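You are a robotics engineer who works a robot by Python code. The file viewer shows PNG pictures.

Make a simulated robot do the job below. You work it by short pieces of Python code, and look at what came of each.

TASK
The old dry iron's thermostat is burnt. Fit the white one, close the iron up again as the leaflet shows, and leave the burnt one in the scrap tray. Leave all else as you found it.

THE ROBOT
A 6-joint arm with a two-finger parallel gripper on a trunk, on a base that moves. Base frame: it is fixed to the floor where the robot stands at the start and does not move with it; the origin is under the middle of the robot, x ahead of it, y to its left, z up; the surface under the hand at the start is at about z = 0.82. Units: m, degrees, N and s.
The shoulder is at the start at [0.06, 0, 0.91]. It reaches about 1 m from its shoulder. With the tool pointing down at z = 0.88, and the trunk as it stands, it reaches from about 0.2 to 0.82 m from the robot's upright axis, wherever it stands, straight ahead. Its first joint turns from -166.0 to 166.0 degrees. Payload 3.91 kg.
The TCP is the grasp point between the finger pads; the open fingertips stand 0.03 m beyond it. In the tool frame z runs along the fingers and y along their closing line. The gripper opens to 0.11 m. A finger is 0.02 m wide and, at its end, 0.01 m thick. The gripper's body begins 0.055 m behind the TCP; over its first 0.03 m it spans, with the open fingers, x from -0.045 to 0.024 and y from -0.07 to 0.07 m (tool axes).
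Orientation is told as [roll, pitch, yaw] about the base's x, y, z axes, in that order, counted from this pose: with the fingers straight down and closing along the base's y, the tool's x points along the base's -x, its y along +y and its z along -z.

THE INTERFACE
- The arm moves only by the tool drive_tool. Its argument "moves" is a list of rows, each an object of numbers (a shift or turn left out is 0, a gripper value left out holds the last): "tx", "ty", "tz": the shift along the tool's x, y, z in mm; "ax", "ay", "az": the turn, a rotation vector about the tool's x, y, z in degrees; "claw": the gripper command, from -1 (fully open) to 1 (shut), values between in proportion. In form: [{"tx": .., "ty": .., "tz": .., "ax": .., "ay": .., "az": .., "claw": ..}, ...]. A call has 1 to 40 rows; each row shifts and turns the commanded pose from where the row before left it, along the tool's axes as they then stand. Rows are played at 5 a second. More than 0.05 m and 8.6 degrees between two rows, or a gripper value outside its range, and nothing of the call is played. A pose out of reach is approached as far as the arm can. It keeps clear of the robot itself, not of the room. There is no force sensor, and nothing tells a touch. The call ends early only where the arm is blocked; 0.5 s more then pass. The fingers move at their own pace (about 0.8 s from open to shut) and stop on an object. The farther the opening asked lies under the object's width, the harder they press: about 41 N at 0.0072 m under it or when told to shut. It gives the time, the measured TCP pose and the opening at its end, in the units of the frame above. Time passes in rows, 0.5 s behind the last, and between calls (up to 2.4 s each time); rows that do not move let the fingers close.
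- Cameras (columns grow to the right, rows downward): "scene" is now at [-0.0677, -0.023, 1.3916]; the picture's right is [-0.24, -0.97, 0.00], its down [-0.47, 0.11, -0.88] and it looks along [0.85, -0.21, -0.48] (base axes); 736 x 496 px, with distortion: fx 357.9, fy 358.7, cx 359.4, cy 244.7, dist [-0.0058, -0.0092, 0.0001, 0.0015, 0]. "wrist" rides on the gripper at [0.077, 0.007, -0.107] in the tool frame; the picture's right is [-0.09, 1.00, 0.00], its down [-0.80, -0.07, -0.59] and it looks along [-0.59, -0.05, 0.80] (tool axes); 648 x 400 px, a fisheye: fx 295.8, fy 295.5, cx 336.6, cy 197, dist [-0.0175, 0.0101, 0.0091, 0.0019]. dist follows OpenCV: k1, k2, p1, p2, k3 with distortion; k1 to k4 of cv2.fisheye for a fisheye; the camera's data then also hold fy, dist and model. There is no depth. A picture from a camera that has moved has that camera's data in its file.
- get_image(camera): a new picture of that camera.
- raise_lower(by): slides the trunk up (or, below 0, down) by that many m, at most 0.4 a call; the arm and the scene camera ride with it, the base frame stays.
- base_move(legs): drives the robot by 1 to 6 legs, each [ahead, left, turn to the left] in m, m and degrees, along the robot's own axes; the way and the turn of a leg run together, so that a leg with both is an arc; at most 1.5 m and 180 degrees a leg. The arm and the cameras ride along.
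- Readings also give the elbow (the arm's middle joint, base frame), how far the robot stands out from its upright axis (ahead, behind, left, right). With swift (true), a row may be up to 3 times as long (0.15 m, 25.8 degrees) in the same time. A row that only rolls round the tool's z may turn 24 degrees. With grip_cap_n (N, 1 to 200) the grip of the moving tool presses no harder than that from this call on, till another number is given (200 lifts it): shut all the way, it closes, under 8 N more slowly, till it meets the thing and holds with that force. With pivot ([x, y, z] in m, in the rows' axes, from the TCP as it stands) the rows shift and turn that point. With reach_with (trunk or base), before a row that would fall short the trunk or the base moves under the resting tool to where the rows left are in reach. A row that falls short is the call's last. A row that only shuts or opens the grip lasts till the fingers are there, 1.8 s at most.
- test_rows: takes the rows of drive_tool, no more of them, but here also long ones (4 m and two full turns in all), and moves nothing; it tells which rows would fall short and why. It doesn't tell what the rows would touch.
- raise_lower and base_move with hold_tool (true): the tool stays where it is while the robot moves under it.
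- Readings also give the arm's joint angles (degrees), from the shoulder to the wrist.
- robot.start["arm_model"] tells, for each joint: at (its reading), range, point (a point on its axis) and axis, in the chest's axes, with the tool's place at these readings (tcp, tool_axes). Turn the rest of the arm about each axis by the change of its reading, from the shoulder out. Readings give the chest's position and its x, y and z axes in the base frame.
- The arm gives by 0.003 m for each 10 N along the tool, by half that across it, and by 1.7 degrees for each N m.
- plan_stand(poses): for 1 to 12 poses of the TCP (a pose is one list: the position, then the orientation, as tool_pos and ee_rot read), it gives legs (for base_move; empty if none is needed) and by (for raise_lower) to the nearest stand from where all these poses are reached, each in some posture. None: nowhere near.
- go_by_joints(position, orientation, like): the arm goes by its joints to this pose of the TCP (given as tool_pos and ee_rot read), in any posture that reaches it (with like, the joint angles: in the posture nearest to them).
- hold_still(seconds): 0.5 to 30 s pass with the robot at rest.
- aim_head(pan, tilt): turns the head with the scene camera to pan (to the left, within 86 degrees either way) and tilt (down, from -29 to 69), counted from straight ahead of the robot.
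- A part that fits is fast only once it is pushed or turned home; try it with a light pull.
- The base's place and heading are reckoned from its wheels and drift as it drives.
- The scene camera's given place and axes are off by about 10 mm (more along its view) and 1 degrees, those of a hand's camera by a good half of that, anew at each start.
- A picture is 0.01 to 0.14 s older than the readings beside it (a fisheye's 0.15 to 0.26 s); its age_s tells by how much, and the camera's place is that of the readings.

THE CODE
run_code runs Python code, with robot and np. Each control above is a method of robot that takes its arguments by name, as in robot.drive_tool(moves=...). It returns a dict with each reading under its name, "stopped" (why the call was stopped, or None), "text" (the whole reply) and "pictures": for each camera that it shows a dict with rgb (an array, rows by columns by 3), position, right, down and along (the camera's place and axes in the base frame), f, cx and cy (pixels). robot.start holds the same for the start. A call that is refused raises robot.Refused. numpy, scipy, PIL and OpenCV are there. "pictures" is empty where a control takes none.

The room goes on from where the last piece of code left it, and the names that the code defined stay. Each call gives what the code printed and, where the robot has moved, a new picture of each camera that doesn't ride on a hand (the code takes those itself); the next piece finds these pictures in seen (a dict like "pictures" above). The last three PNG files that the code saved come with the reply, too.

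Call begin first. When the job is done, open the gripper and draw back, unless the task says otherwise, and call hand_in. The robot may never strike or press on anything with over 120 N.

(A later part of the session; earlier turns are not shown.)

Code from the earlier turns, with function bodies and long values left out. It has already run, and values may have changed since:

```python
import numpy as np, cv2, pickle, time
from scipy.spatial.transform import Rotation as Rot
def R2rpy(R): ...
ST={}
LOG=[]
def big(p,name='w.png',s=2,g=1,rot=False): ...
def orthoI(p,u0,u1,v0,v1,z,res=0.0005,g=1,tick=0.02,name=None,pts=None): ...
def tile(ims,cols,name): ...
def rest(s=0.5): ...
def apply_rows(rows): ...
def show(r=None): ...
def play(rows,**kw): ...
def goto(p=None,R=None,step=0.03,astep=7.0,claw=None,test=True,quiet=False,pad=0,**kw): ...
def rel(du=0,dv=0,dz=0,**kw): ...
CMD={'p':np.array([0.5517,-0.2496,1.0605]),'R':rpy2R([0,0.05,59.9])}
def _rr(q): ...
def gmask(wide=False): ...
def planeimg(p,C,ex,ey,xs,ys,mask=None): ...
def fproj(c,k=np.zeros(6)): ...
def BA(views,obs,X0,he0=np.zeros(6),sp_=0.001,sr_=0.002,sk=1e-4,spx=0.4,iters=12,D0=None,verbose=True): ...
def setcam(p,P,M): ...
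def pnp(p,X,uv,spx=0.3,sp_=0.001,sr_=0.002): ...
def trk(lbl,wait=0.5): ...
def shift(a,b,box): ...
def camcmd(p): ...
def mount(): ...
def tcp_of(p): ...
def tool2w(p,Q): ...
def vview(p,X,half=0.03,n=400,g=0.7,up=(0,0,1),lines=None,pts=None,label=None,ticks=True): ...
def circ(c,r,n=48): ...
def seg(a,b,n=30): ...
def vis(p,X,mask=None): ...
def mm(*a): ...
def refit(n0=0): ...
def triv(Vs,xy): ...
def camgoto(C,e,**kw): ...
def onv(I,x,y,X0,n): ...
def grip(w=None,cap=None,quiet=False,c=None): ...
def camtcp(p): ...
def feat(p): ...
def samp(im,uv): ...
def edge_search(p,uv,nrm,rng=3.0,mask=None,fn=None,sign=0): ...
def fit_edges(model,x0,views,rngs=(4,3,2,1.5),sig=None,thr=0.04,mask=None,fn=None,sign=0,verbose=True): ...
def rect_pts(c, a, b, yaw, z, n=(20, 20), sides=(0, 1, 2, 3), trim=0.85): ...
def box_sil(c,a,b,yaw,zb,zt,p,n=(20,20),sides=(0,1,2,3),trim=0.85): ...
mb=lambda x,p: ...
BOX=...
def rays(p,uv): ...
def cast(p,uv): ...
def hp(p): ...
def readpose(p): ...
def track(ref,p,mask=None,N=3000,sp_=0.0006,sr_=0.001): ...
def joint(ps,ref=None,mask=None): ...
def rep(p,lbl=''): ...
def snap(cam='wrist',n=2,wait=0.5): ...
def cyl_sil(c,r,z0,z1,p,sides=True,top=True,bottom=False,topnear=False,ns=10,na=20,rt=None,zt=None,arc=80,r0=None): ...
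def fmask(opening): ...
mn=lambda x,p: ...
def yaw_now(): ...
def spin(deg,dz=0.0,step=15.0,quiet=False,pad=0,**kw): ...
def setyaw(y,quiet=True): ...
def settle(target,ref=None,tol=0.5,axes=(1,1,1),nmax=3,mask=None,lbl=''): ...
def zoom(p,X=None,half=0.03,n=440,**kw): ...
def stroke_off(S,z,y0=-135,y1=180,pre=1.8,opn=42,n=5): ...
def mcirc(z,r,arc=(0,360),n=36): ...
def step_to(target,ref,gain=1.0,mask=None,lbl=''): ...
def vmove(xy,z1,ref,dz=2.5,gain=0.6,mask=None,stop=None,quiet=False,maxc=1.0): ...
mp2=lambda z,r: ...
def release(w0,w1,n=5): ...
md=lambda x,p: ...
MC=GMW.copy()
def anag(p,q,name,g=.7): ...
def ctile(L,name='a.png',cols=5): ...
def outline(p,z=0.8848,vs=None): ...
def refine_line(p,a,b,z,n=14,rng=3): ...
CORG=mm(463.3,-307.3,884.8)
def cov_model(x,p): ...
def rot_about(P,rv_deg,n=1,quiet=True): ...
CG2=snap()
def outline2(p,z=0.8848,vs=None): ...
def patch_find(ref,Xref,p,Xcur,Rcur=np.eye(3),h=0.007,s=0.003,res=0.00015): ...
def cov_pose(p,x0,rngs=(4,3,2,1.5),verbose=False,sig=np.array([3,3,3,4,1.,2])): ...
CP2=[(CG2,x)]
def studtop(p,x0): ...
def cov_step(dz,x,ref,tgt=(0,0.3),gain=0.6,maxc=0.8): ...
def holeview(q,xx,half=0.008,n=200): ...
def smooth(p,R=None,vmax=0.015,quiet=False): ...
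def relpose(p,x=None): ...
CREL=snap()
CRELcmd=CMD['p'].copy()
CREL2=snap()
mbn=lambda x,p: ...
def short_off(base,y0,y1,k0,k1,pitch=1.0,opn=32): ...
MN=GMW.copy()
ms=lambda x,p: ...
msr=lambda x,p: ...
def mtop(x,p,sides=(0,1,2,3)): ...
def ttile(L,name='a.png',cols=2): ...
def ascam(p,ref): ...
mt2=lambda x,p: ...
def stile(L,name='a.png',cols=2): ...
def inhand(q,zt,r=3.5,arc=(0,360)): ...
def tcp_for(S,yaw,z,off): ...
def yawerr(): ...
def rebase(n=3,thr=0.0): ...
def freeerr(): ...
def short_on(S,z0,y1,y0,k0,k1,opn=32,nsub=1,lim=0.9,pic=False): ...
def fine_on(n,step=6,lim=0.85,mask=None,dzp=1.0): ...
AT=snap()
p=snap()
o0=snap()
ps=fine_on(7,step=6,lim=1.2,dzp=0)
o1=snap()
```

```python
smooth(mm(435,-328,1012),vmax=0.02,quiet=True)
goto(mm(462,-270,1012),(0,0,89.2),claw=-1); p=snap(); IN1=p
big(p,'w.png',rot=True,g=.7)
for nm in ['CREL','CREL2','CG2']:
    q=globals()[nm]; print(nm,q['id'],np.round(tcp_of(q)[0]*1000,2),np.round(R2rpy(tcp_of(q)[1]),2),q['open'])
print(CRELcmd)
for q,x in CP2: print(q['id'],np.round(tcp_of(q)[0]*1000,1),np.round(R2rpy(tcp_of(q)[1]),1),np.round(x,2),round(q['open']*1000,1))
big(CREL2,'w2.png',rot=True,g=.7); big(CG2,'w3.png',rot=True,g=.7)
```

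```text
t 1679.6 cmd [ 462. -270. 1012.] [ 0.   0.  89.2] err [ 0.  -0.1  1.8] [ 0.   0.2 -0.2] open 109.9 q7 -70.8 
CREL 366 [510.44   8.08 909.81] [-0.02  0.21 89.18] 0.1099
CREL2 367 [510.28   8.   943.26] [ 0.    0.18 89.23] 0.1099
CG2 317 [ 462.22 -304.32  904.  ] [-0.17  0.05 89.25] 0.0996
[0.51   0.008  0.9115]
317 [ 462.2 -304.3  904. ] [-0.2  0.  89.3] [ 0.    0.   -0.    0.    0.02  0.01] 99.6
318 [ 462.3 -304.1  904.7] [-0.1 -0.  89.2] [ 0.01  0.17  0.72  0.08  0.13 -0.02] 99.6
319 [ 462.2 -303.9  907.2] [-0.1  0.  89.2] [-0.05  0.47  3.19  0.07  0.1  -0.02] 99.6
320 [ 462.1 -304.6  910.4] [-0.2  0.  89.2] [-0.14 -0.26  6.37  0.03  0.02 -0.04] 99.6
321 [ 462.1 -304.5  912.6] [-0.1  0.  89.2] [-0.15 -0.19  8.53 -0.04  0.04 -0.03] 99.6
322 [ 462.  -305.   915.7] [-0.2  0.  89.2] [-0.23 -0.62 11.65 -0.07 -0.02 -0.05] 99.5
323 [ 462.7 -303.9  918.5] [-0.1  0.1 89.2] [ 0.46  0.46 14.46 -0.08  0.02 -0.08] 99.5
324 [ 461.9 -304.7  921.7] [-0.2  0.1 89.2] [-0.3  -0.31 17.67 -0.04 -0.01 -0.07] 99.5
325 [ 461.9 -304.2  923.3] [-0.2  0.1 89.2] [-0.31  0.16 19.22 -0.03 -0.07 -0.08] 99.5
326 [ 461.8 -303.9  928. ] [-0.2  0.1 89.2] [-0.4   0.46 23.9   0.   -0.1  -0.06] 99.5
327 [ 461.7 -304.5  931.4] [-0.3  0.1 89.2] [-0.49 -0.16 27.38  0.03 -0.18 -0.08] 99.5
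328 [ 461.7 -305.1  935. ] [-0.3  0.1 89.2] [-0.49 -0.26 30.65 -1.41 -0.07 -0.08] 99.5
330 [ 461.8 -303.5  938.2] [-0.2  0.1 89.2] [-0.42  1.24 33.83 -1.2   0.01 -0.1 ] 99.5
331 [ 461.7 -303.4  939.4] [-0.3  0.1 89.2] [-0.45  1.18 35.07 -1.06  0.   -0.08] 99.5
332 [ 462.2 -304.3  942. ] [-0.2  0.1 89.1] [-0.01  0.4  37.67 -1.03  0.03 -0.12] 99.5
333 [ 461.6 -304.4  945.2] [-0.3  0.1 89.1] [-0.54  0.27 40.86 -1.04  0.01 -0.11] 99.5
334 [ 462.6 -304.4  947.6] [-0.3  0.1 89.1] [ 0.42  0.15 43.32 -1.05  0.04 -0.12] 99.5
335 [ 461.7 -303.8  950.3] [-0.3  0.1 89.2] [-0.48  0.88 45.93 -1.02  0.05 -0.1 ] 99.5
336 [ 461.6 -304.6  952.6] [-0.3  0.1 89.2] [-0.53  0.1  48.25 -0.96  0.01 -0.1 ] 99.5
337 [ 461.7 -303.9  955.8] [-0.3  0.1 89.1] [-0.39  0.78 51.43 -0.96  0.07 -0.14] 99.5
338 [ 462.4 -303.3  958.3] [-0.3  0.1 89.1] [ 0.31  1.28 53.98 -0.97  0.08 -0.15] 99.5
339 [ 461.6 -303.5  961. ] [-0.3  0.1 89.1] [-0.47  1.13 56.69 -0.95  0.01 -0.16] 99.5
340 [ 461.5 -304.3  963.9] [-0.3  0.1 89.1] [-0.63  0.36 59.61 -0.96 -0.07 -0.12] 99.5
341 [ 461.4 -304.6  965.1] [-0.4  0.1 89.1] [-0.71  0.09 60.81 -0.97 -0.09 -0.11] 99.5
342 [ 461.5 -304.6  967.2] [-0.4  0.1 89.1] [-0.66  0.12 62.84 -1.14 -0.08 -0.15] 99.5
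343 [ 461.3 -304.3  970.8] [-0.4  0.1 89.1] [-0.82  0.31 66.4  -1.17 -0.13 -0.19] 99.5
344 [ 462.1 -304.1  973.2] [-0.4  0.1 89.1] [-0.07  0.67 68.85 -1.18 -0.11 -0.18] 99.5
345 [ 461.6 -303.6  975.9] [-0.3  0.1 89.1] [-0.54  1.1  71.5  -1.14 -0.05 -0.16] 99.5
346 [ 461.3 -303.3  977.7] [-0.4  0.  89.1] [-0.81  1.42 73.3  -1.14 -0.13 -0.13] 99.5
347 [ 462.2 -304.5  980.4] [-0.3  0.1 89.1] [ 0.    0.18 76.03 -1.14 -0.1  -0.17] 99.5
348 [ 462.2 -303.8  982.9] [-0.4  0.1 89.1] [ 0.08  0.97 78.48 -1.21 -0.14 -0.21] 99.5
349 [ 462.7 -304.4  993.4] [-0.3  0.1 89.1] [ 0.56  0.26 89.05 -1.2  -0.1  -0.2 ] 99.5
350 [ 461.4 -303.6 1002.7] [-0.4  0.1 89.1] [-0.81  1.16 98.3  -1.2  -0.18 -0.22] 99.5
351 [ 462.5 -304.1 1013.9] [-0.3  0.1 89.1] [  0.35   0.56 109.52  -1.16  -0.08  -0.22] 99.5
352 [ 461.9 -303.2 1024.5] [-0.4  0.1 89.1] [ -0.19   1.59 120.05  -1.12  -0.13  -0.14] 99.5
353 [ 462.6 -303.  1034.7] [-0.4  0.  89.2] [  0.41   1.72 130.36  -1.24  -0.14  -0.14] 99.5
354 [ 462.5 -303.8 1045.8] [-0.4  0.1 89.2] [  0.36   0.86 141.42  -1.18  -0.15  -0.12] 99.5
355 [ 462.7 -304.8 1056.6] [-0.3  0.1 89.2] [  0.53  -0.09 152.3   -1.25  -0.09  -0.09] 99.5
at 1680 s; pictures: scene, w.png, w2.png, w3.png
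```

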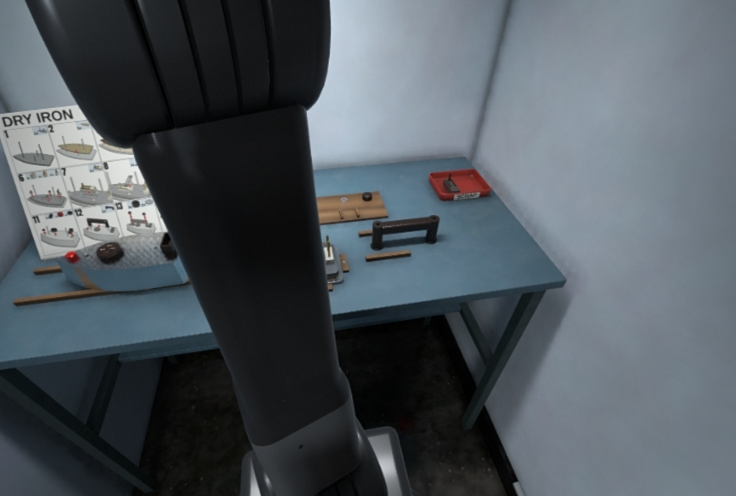

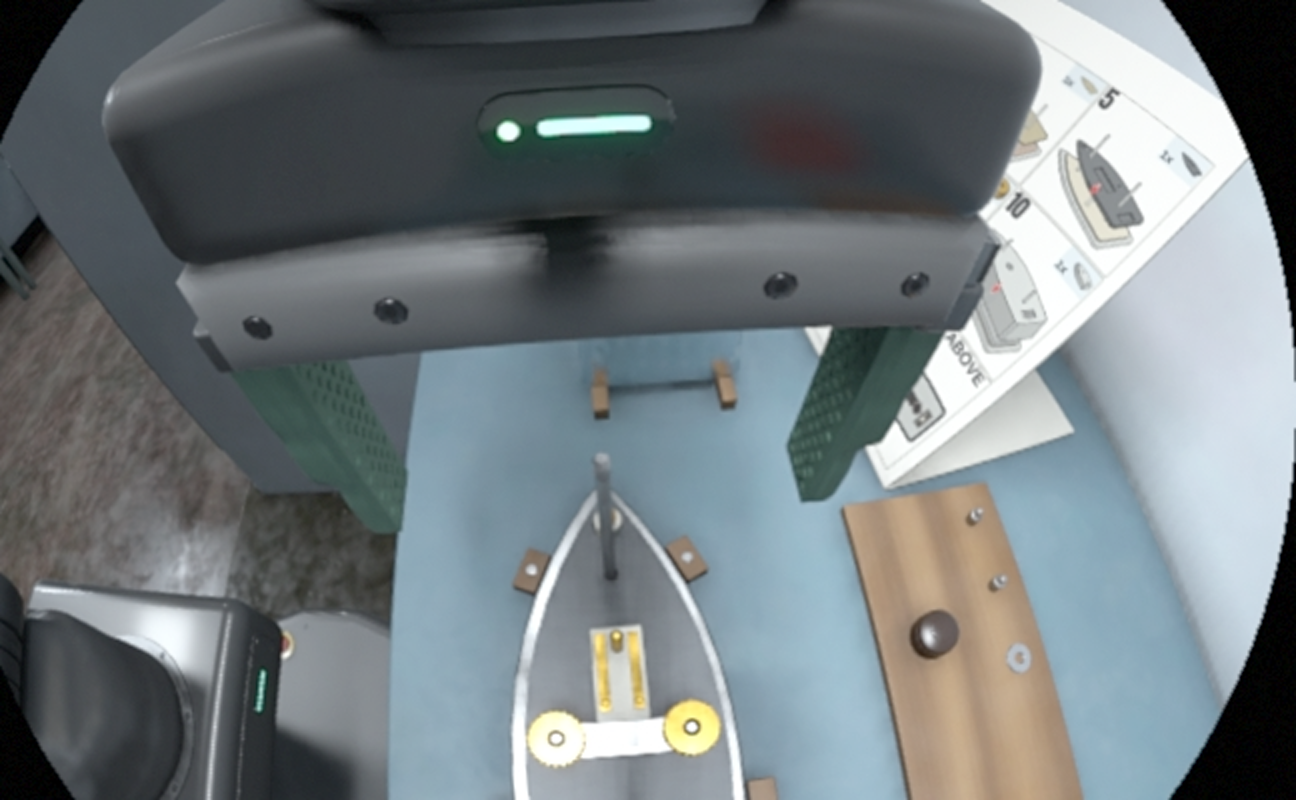

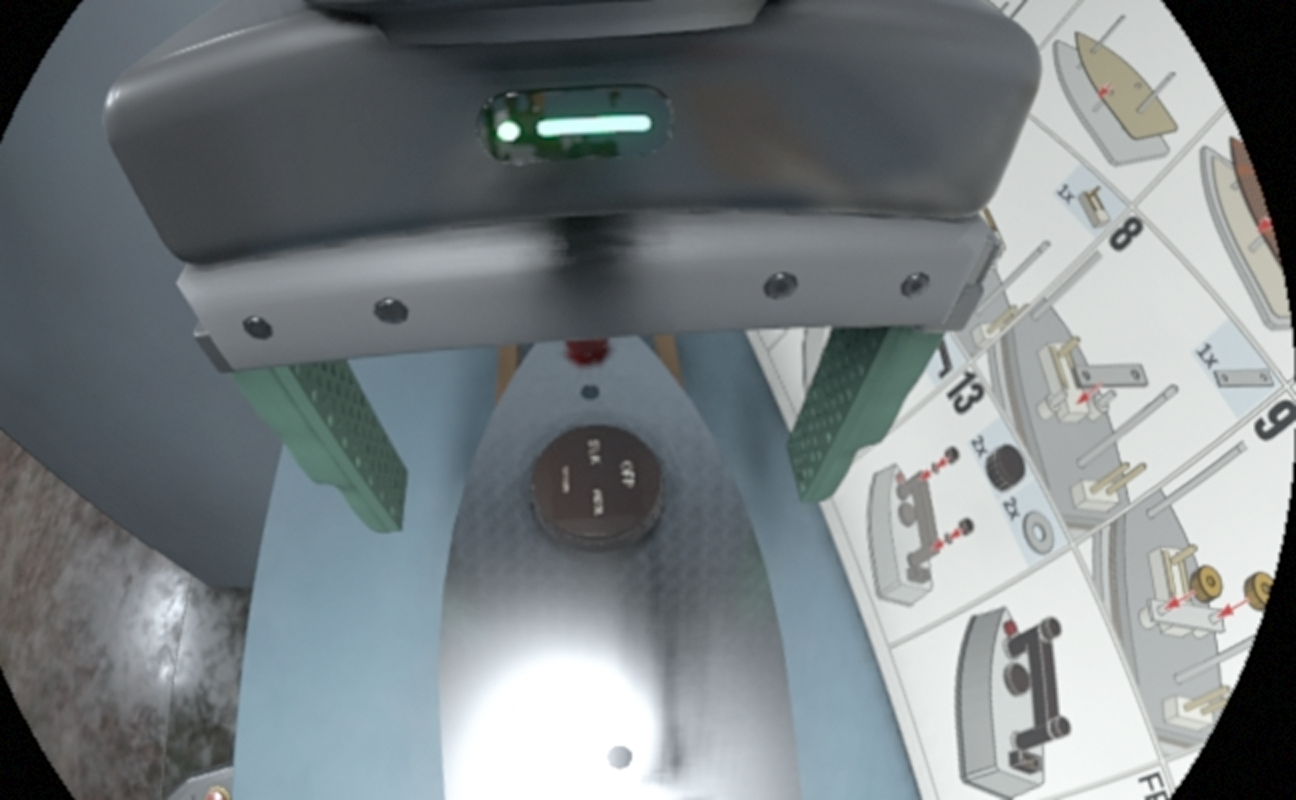

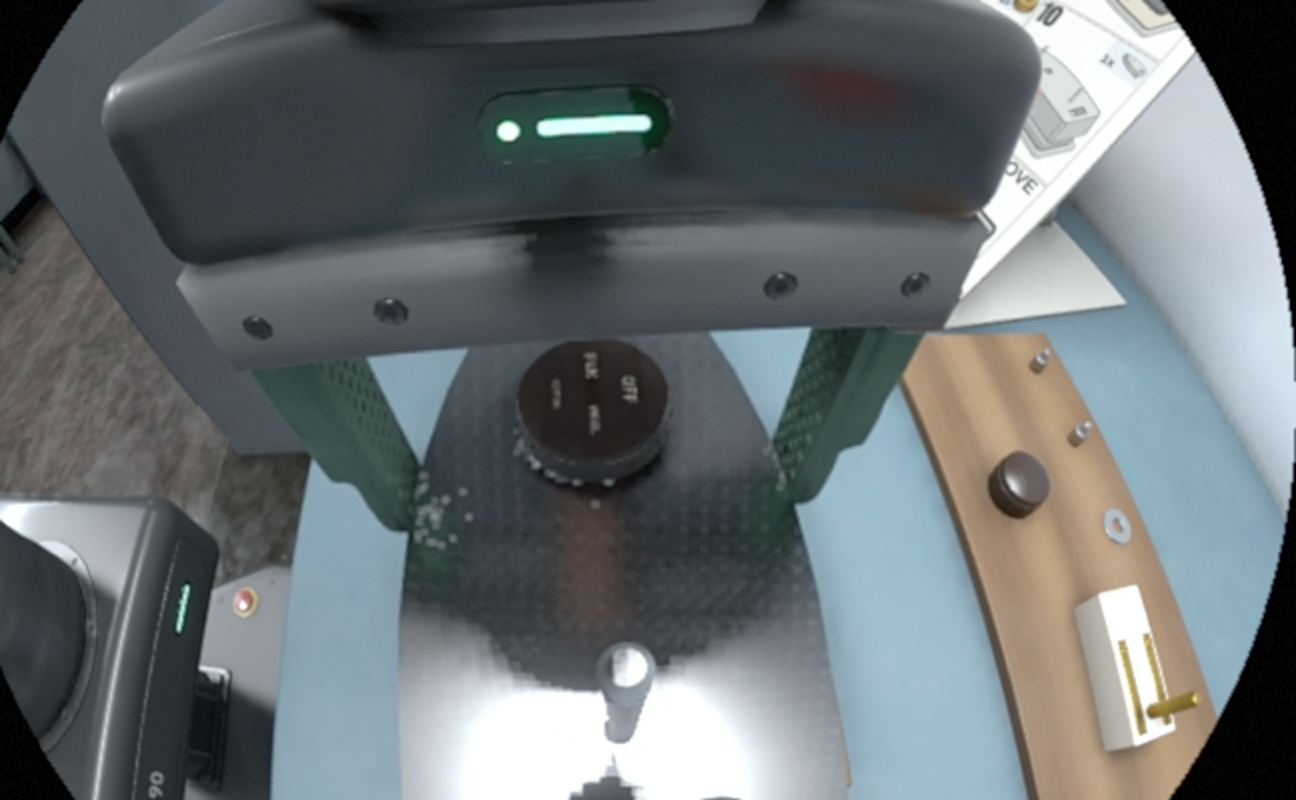

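```python
for q in LOG[366:380]:
    T,R=tcp_of(q); print(q['id'],q.get('cam'),np.round(T*1000,1),np.round(R2rpy(R),1),round(q['open']*1000,1))
print(CORG)
```

```text
366 wrist [510.4   8.1 909.8] [-0.   0.2 89.2] 109.9
367 wrist [510.3   8.  943.3] [ 0.   0.2 89.2] 109.9
368 wrist [ 462.1 -300.4 1005.3] [ 0.   0.2 89.2] 109.9
369 wrist [ 462.  -301.5 1008.3] [ 0.   0.  -0.1] 109.9
370 wrist [ 462.2 -302.5 1006.4] [  0.2  -0.2 -89.9] 109.9
371 wrist [ 463.  -320.2  996.9] [   0.    -0.1 -130. ] 109.9
372 wrist [ 481.1 -316.7  990.8] [ 0.1 -0.2 -0.1] 109.9
373 wrist [ 410.5 -309.4  974.6] [ -0.  -35.2  -0.1] 109.9
374 wrist [ 490.3 -328.8  914.8] [ 0.1 -0.2 56. ] 35.9
375 wrist [ 490.2 -328.3  899.6] [ 0.2 -0.2 56. ] 35.9
376 wrist [ 490.3 -328.9  898.4] [ 0.1 -0.2 56. ] 35.9
377 wrist [ 490.9 -328.4  897.3] [ 0.2 -0.1 56. ] 35.9
378 wrist [ 490.7 -328.1  897.7] [ 0.1 -0.2 56. ] 35.9
379 wrist [ 489.4 -328.9  896.8] [ -0.   -0.1 103.9] 35.9
[ 0.4633 -0.3073  0.8848]
at 1680 s; pictures: none, as the robot has not moved
```

```python
goto(mm(462.1,-300.4,1004),(0,0,89.2),quiet=True); n1=snap(n=3); track(LOG[368],n1); rep(n1)
setyaw(0); n2=snap(n=3); track(LOG[369],n2); rep(n2)
setyaw(89.2)
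ims=[]
pts=[mm(464.3,-244.5,958),mm(462.4,-370.3,958),mm(464.3,-244.5,845),mm(462.4,-370.3,845),mm(463.8,-275,878)]
for q in [LOG[368],n1,LOG[369],n2]:
    ims+=[vview(q,X,half=.008,n=240,up=(0,1,0)) for X in pts]
tile(ims,5,'c.png'); big(n2,'w.png',rot=True,g=.7)
```

```text
cmd [ 462.1 -300.4 1004. ] true [ 459.96 -299.9  1004.86] d [-2.14  0.5   0.86] rot [ 0.28 -0.07 89.13] vs read [ 0.  -0.6 -0.3] sd [0.06 0.1  0.04] open 109.9
 cmd [ 462.1 -300.4 1004. ] true [ 461.52 -301.18 1005.17] d [-0.58 -0.78  1.17] rot [ 0.06  0.12 -0.05] vs read [-0.8 -0.   1.3] sd [0.05 0.05 0.05] open 109.9
at 1685 s; pictures: scene, c.png, w.png
```

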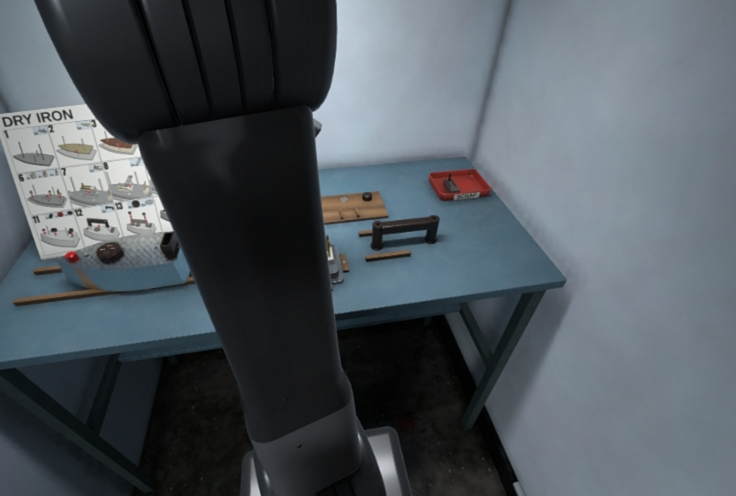

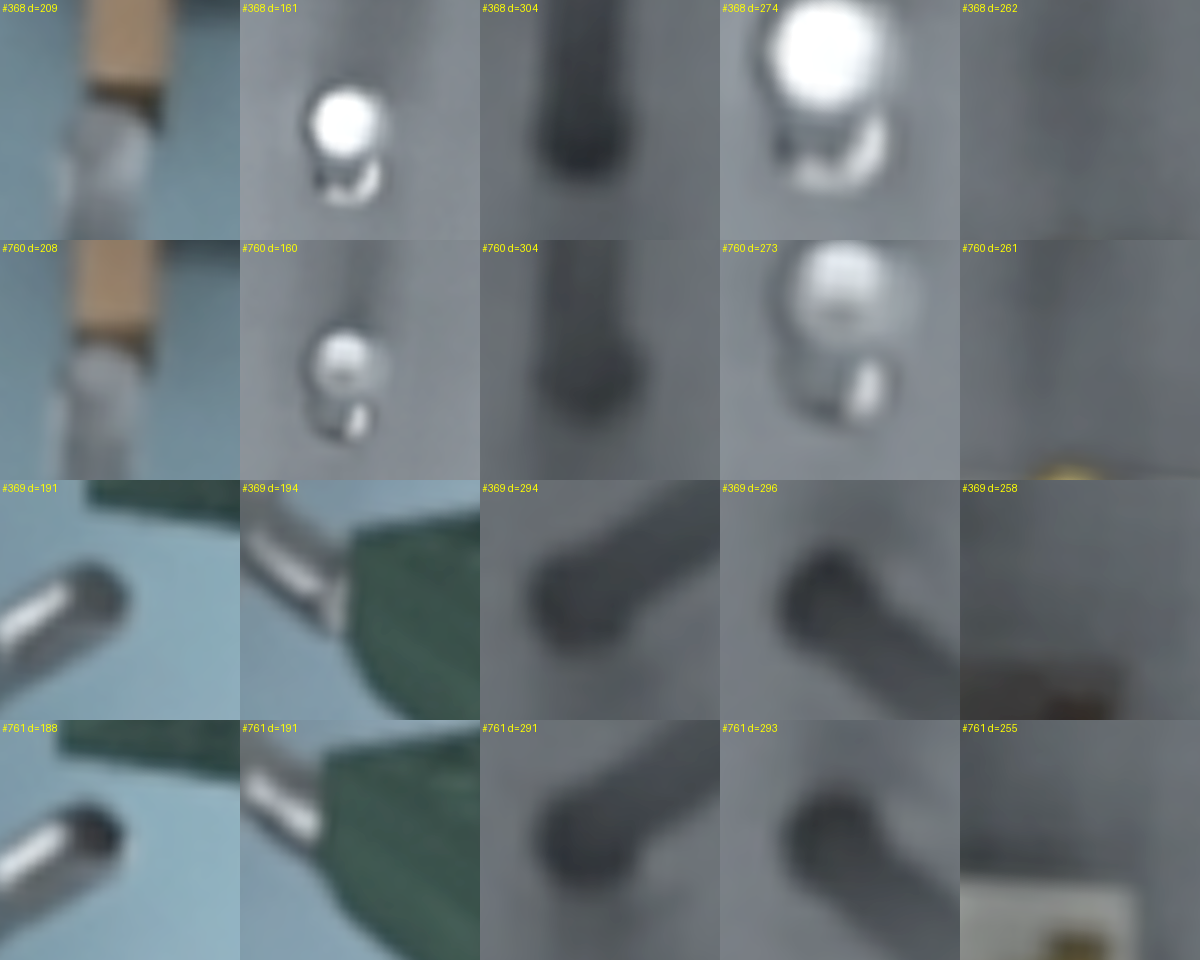

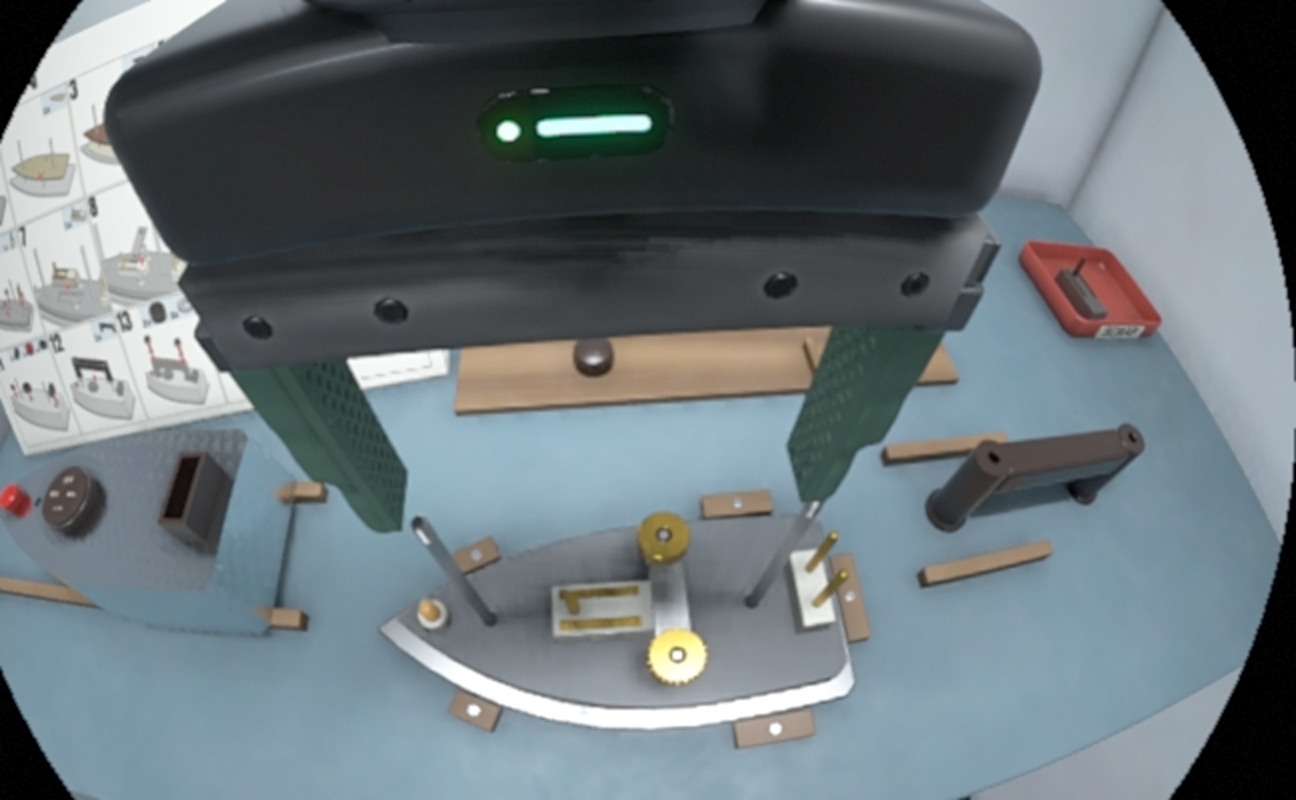

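```python
for q in LOG[355:367]:
    T,R=tcp_of(q); print(q['id'],q.get('cam'),np.round(T*1000,1),np.round(R2rpy(R),1),round(q['open']*1000,1))
for q in LOG[270:318:3]:
    T,R=tcp_of(q); print(q['id'],q.get('cam'),np.round(T*1000,1),np.round(R2rpy(R),1),round(q['open']*1000,1))
goto(mm(462,-300,1015),quiet=True)
goto(mm(511,3,1015),(0,0,89.2),quiet=True)
goto(mm(511,3,943),quiet=True,step=.02); p=snap(); track(CREL2,p); rep(p)
x=relpose(p,np.array([0,0,-36.,0,0,0])); print(np.round(x,2))
big(p,'w.png',rot=True,g=.7)
```

```text
355 wrist [ 462.7 -304.8 1056.6] [-0.3  0.1 89.2] 99.5
356 scene [  20.  -376.2 1280.3] [  40.2   82.6 -150.6] 99.5
357 wrist [510.5   7.8 922.6] [-0.2  0.  89.2] 98.3
358 wrist [511.    7.  920.8] [-0.2  0.  89.2] 98.3
359 wrist [510.8   7.3 918.5] [-0.2  0.  89.2] 98.3
360 wrist [510.5   7.4 916.5] [-0.2  0.  89.2] 98.3
361 wrist [510.3   7.5 914.6] [-0.2  0.  89.2] 98.3
362 wrist [511.1   7.5 912.9] [-0.2  0.1 89.2] 98.3
363 wrist [510.8   7.6 911.1] [-0.1  0.1 89.2] 98.3
364 wrist [510.9   7.6 911.1] [-0.   0.1 89.2] 98.3
365 wrist [510.6   7.7 911. ] [-0.1  0.2 89.2] 98.3
366 wrist [510.4   8.1 909.8] [-0.   0.2 89.2] 109.9
270 wrist [ 462.5 -323.6  952.4] [-0.1  0.3 89.2] 101.9
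273 wrist [ 462.8 -323.8  963. ] [-0.2  0.2 89. ] 101.4
276 wrist [ 462.3 -323.8  966.5] [-0.2  0.2 89. ] 101.4
279 wrist [ 461.7 -324.1  961.2] [-0.1  0.1 89.2] 101.4
282 wrist [ 462.3 -324.1  954. ] [ 0.   0.3 89.1] 101.4
285 wrist [ 461.8 -325.6  950.7] [ 0.  -3.2 89.3] 101.4
288 wrist [ 462.6 -327.6  946.2] [ 0.2 -6.7 89.2] 101.4
291 wrist [ 463.5 -328.8  933.1] [ 0.2 -6.9 89.3] 101.4
294 wrist [ 462.  -328.6  922.1] [ 0.2 -6.8 89.3] 101.4
297 wrist [ 462.  -328.3  917.1] [ 0.2 -6.9 89.3] 101.4
300 wrist [ 463.3 -327.4  910.7] [ 0.3 -6.9 89.3] 101.3
303 wrist [ 462.2 -328.   904.8] [ 0.3 -6.9 89.3] 101.3
306 wrist [ 462.5 -304.3  922.1] [-0.3 -0.  89.2] 109.6
309 wrist [ 463.2 -304.6  917.7] [-0.3 -0.  89.2] 109.6
312 wrist [ 463.1 -304.9  905.8] [-0.2 -0.  89.3] 109.6
315 wrist [ 462.2 -305.2  905. ] [-0.2 -0.  89.3] 109.6
 cmd [511.   3. 943.] true [507.66   2.16 942.79] d [-3.34 -0.84 -0.21] rot [ 0.14  0.23 89.2 ] vs read [-0.8 -1.   0.6] sd [0.03 0.06 0.02] open 109.9
[  2.11  -0.16 -35.01   1.29  -0.14   0.41]
at 1690 s; pictures: scene, w.png
```

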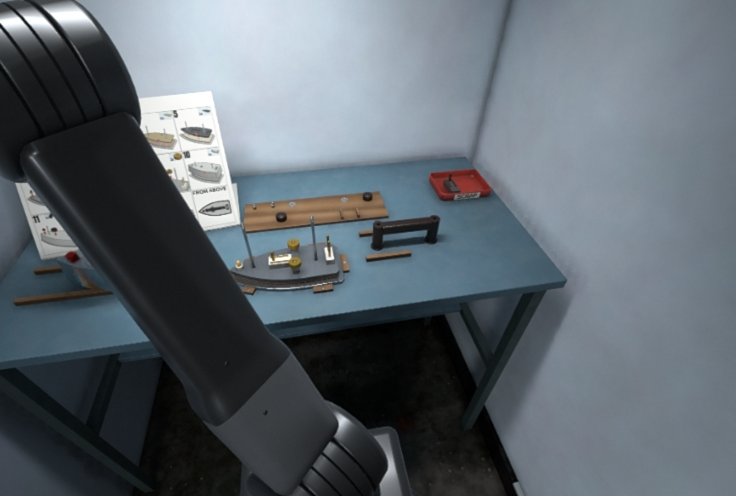

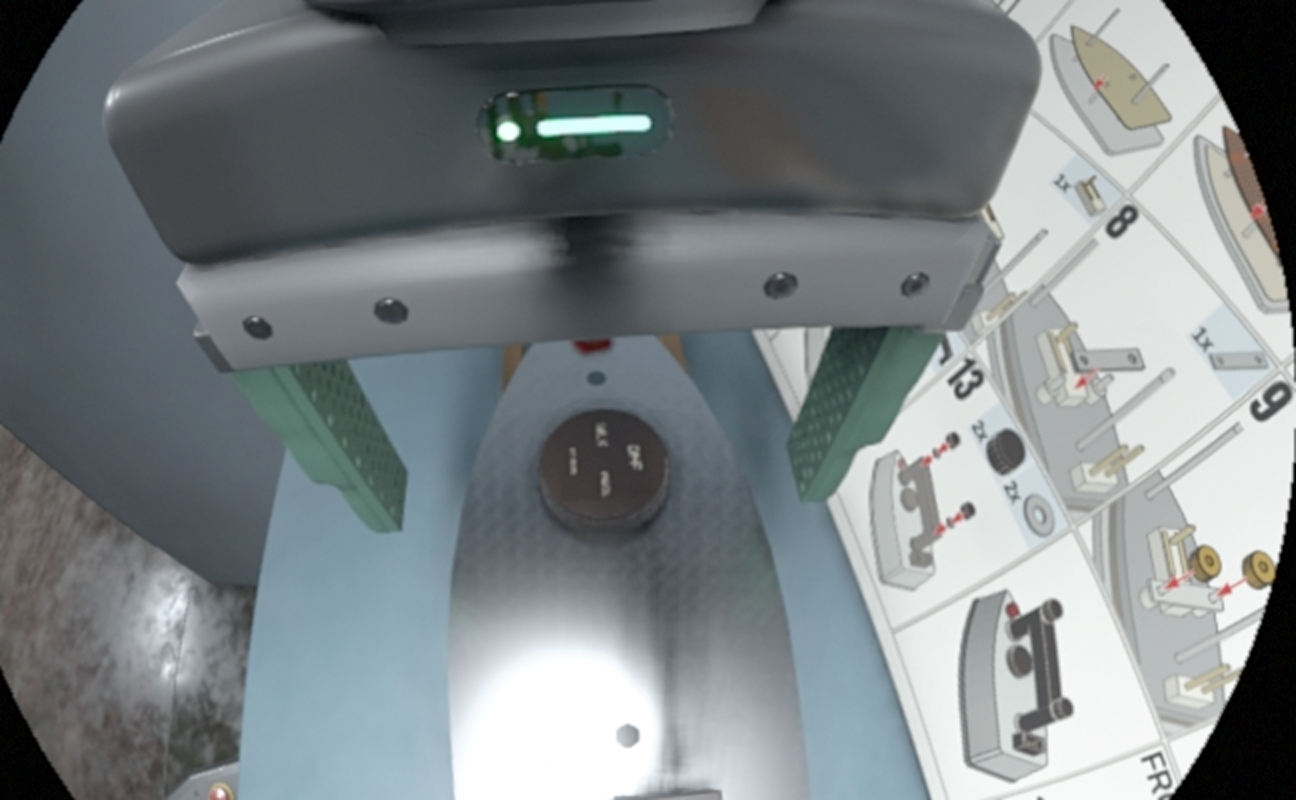

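```python
def cstep(tgt,x,dzmax=100):
    T0=tcp_of(LOG[-1])[0]*1000
    d=np.array([x[0]-tgt[0],x[1]-tgt[1],max(x[2]-tgt[2],-dzmax)])
    rel(*d,quiet=True,step=0.006); p=snap(n=2); track(CREL2,p); T=tcp_of(p)[0]*1000
    x=relpose(p,x-np.r_[T-T0,0,0,0]); print('rel',np.round(x,2),'tcp',np.round(T,1),'d',np.round(T-CMD['p']*1000,1),np.round(R2rpy(tcp_of(p)[1]),2)); return p,x
x[3]=0
p,x=cstep((0,0,-18),x)
p,x=cstep((0,0,-6),x)
p,x=cstep((0,0,0),x)
big(p,'w.png',rot=True,g=.7)
print(np.round(relpose(CREL,np.array([0,-5,-3.,0,0,0])),2), np.round(relpose(LOG[365],np.array([0,-5,-4.,0,0,0])),2), np.round(relpose(LOG[357],np.array([0,-5,-4.,0,0,0])),2))
```

```text
rel [ -3.49  -0.4  -17.72   0.68  -0.98   0.03] tcp [513.2   2.5 925.2] d [ 0.1 -0.3 -0.8] [ 0.18  0.22 89.22]
rel [-0.12  1.24 -7.89  0.5  -0.69  0.1 ] tcp [509.8   1.4 915. ] d [ 0.2 -1.   0.7] [ 0.18  0.22 89.22]
rel [-0.73 -0.07 -0.07  0.4  -0.43  0.07] tcp [510.4   2.9 907. ] d [ 0.9 -0.8  0.6] [ 0.19  0.23 89.2 ]
[-0.47 -5.57 -2.73  0.59 -0.47  0.03] [-0.18 -5.14 -4.08  0.3  -0.56 -0.07] [-0.21 -5.31 -4.01  1.41 -0.56 -0.01]
at 1695 s; pictures: scene, w.png
```

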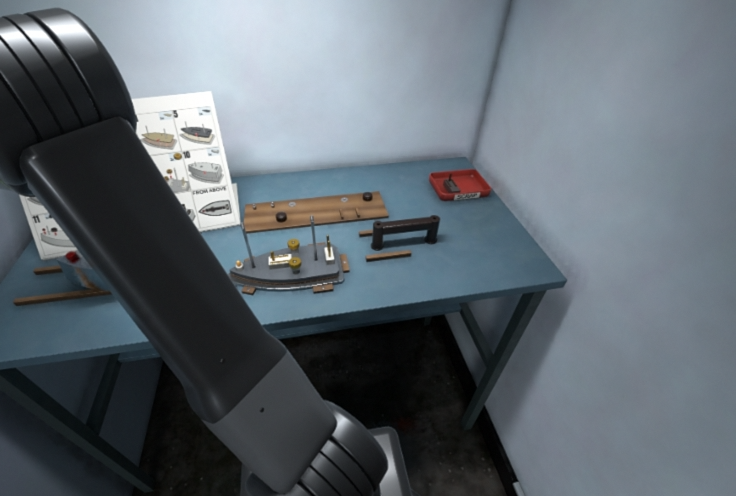

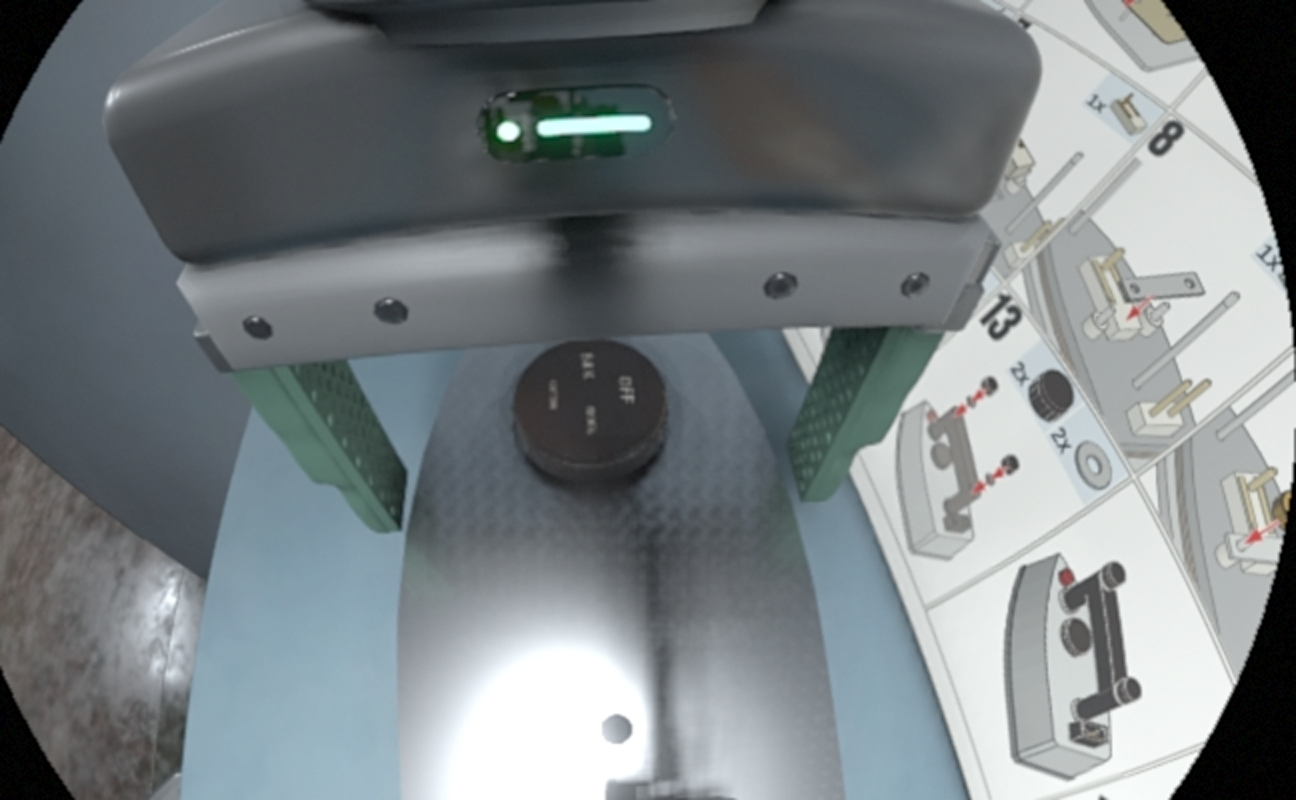

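```python
p,x=cstep((0,0,5),x)
grip(103,quiet=True); grip(0); p=snap(); track(CREL2,p,MC); x=relpose(p,x); print('gripped',np.round(x,2)); rep(p); CH0=p; xh0=x.copy()
for dz in [2,3,5]:
    rel(dz=dz,step=0.002,quiet=True); p=snap(); track(CH0,p,MC); x=relpose(p,x); print(np.round(x,2)); rep(p)
big(p,'w.png',rot=True,g=.7)
```

```text
rel [-0.06  0.93  5.43  0.6  -0.52  0.15] tcp [509.6   1.6 901.5] d [ 0.9 -2.   0.2] [ 0.2   0.23 89.19]
t 1697.1 cmd [508.8   3.6 901.3] [ 0.   0.  89.2] err [ 1.3 -2.   0.7] [ 0.   0.3 -0. ] open 101.0 q7 -46.1 
gripped [-0.23  1.1   5.26  0.26 -0.64  0.09]
 cmd [508.8   3.6 901.3] true [509.2    1.51 901.63] d [ 0.43 -2.1   0.32] rot [ 0.26  0.05 89.2 ] vs read [-0.4 -0.2 -0.3] sd [0.05 0.08 0.04] open 101.0
[-0.24  1.14  5.26  0.27 -0.71  0.07]
 cmd [508.8   3.6 903.3] true [508.99   1.69 902.66] d [ 0.23 -1.92 -0.65] rot [ 0.33  0.02 89.16] vs read [ 0.5 -0.4  0.5] sd [0.02 0.04 0.01] open 101.0
[-0.23  1.08  5.28  0.3  -0.62  0.08]
 cmd [508.8   3.6 906.3] true [508.86   2.76 905.43] d [ 0.09 -0.85 -0.88] rot [ 0.32  0.02 89.18] vs read [ 0.2 -0.2  0.1] sd [0.02 0.04 0.01] open 101.0
[-0.22  1.16  5.27  0.32 -0.71  0.06]
 cmd [508.8   3.6 911.3] true [508.94   2.61 912.73] d [ 0.17 -1.    1.42] rot [ 0.29  0.01 89.19] vs read [ 0.   0.1 -0.3] sd [0.03 0.06 0.02] open 101.0
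at 1701 s; pictures: scene, w.png
```

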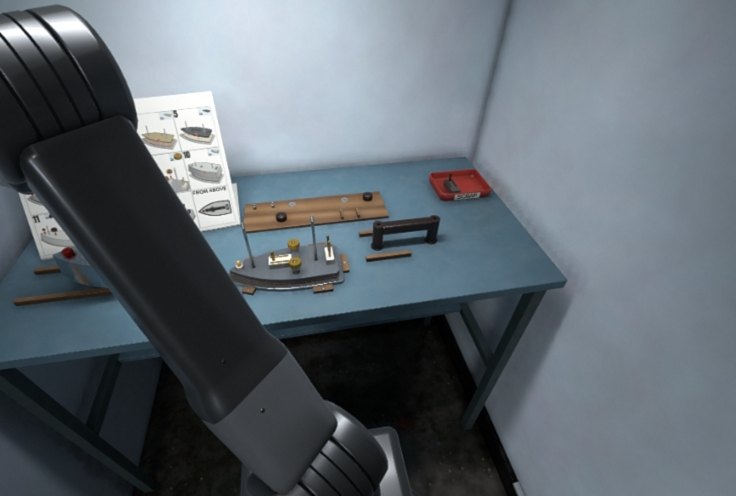

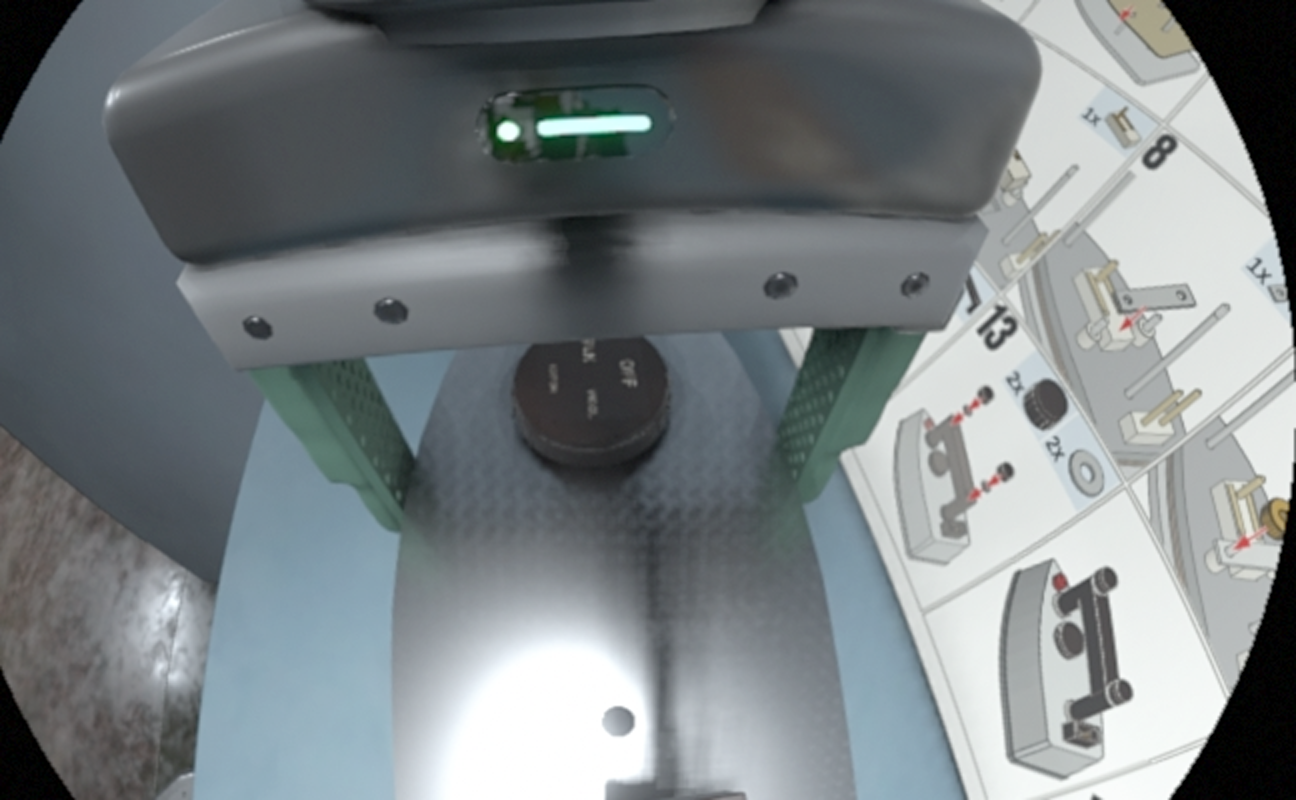

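```python
del BOX['cover']
smooth(mm(508.8,3.6,1048),vmax=0.005); p=snap(); x=relpose(p,x); print(np.round(x,2))
smooth(mm(485,-150,1048),vmax=0.005); p=snap(); x=relpose(p,x); print(np.round(x,2))
big(p,'w.png',rot=True,g=.7)
```

```text
t 1709.9 cmd [ 508.8    3.6 1048. ] [ 0.   0.  89.2] err [ 1.3 -0.6  0.5] [-0.1  0.2 -0. ] open 101.0 q7 -46.0 
[-0.22  1.27  5.13  0.17 -0.49  0.06]
t 1720.2 cmd [ 485. -150. 1048.] [ 0.   0.  89.2] err [0.2 0.2 2.2] [ 0.   0.2 -0. ] open 101.0 q7 -58.0 
[-0.27 -0.16  6.68  2.16 -2.5  -0.9 ]
at 1721 s; pictures: scene, w.png
```

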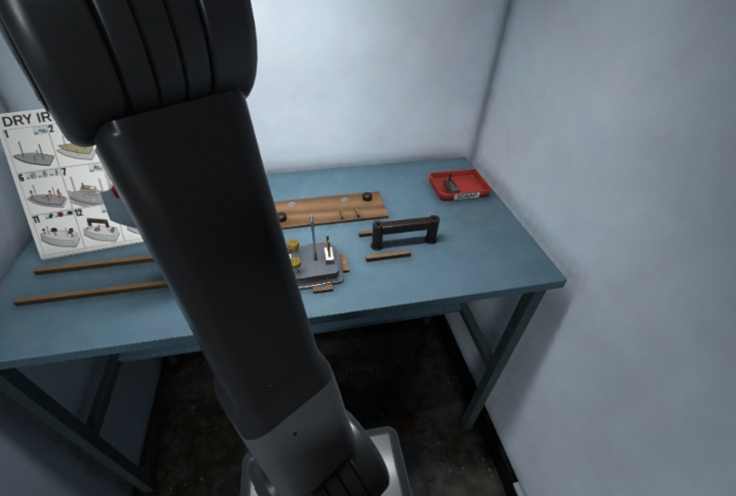

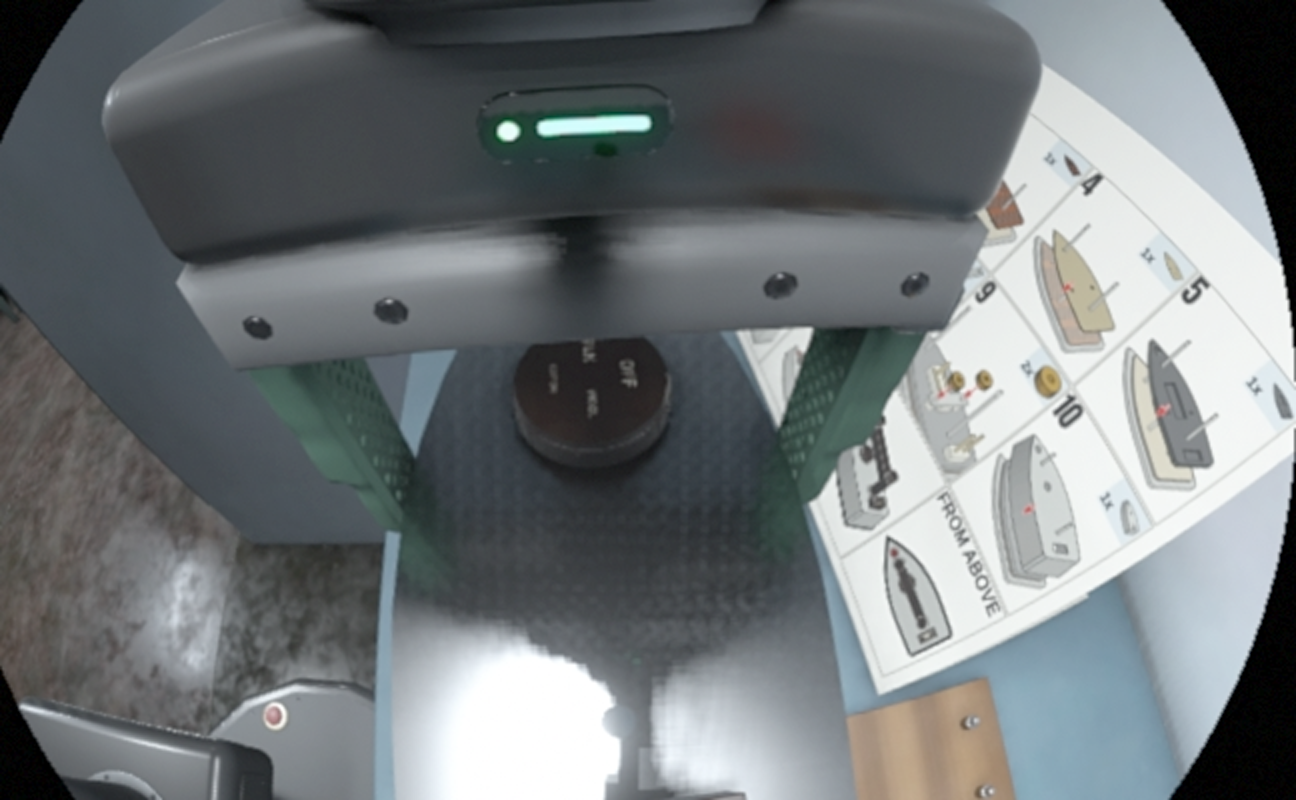

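```python
xh=np.array([-0.23,1.15,5.25,0.28,-0.65,0.07])
smooth(mm(462.4,-304.8,1048),vmax=0.005); p=snap(n=3)
def nearest_ref(z):
    return min(CP2,key=lambda a:abs(tcp_of(a[0])[0][2]*1000-z))[0]
ref=nearest_ref(1048); track(ref,p,MC); rep(p)
def pred(p):
    T,R=tcp_of(p); T0,R0=tcp_of(CG2); D=R@R0.T
    Rc=D@Rot.from_euler('xyz',xh[3:],degrees=True).as_matrix()
    o=T+D@(CORG+xh[:3]/1000-T0)
    return np.r_[(o-CORG)*1000,Rot.from_matrix(Rc).as_euler('xyz',degrees=True)]
xp=pred(p); x=cov_pose(p,xp,rngs=(2,1.5),verbose=True); print('pred',np.round(xp,2))
big(p,'w.png',rot=True,g=.7); big(ref,'w2.png',rot=True,g=.7)
```

```text
t 1731.3 cmd [ 462.4 -304.8 1048. ] [ 0.   0.  89.2] err [1.5 0.  1.2] [ 0.   0.2 -0. ] open 101.0 q7 -75.7 
 cmd [ 462.4 -304.8 1048. ] true [ 464.43 -304.64 1049.64] d [2.03 0.16 1.64] rot [ 0.07  0.05 89.18] vs read [0.3 0.5 0.5] sd [0.14 0.16 0.14] open 101.0
[  1.93   1.02 150.69  -0.04  -0.27  -0.02] sd [0.04 0.12 0.12 0.17 0.12 0.08] 43 4 0.12255409448739404
pred [  1.91   0.83 150.89   0.28  -0.41  -0.  ]
at 1732 s; pictures: scene, w.png, w2.png
```

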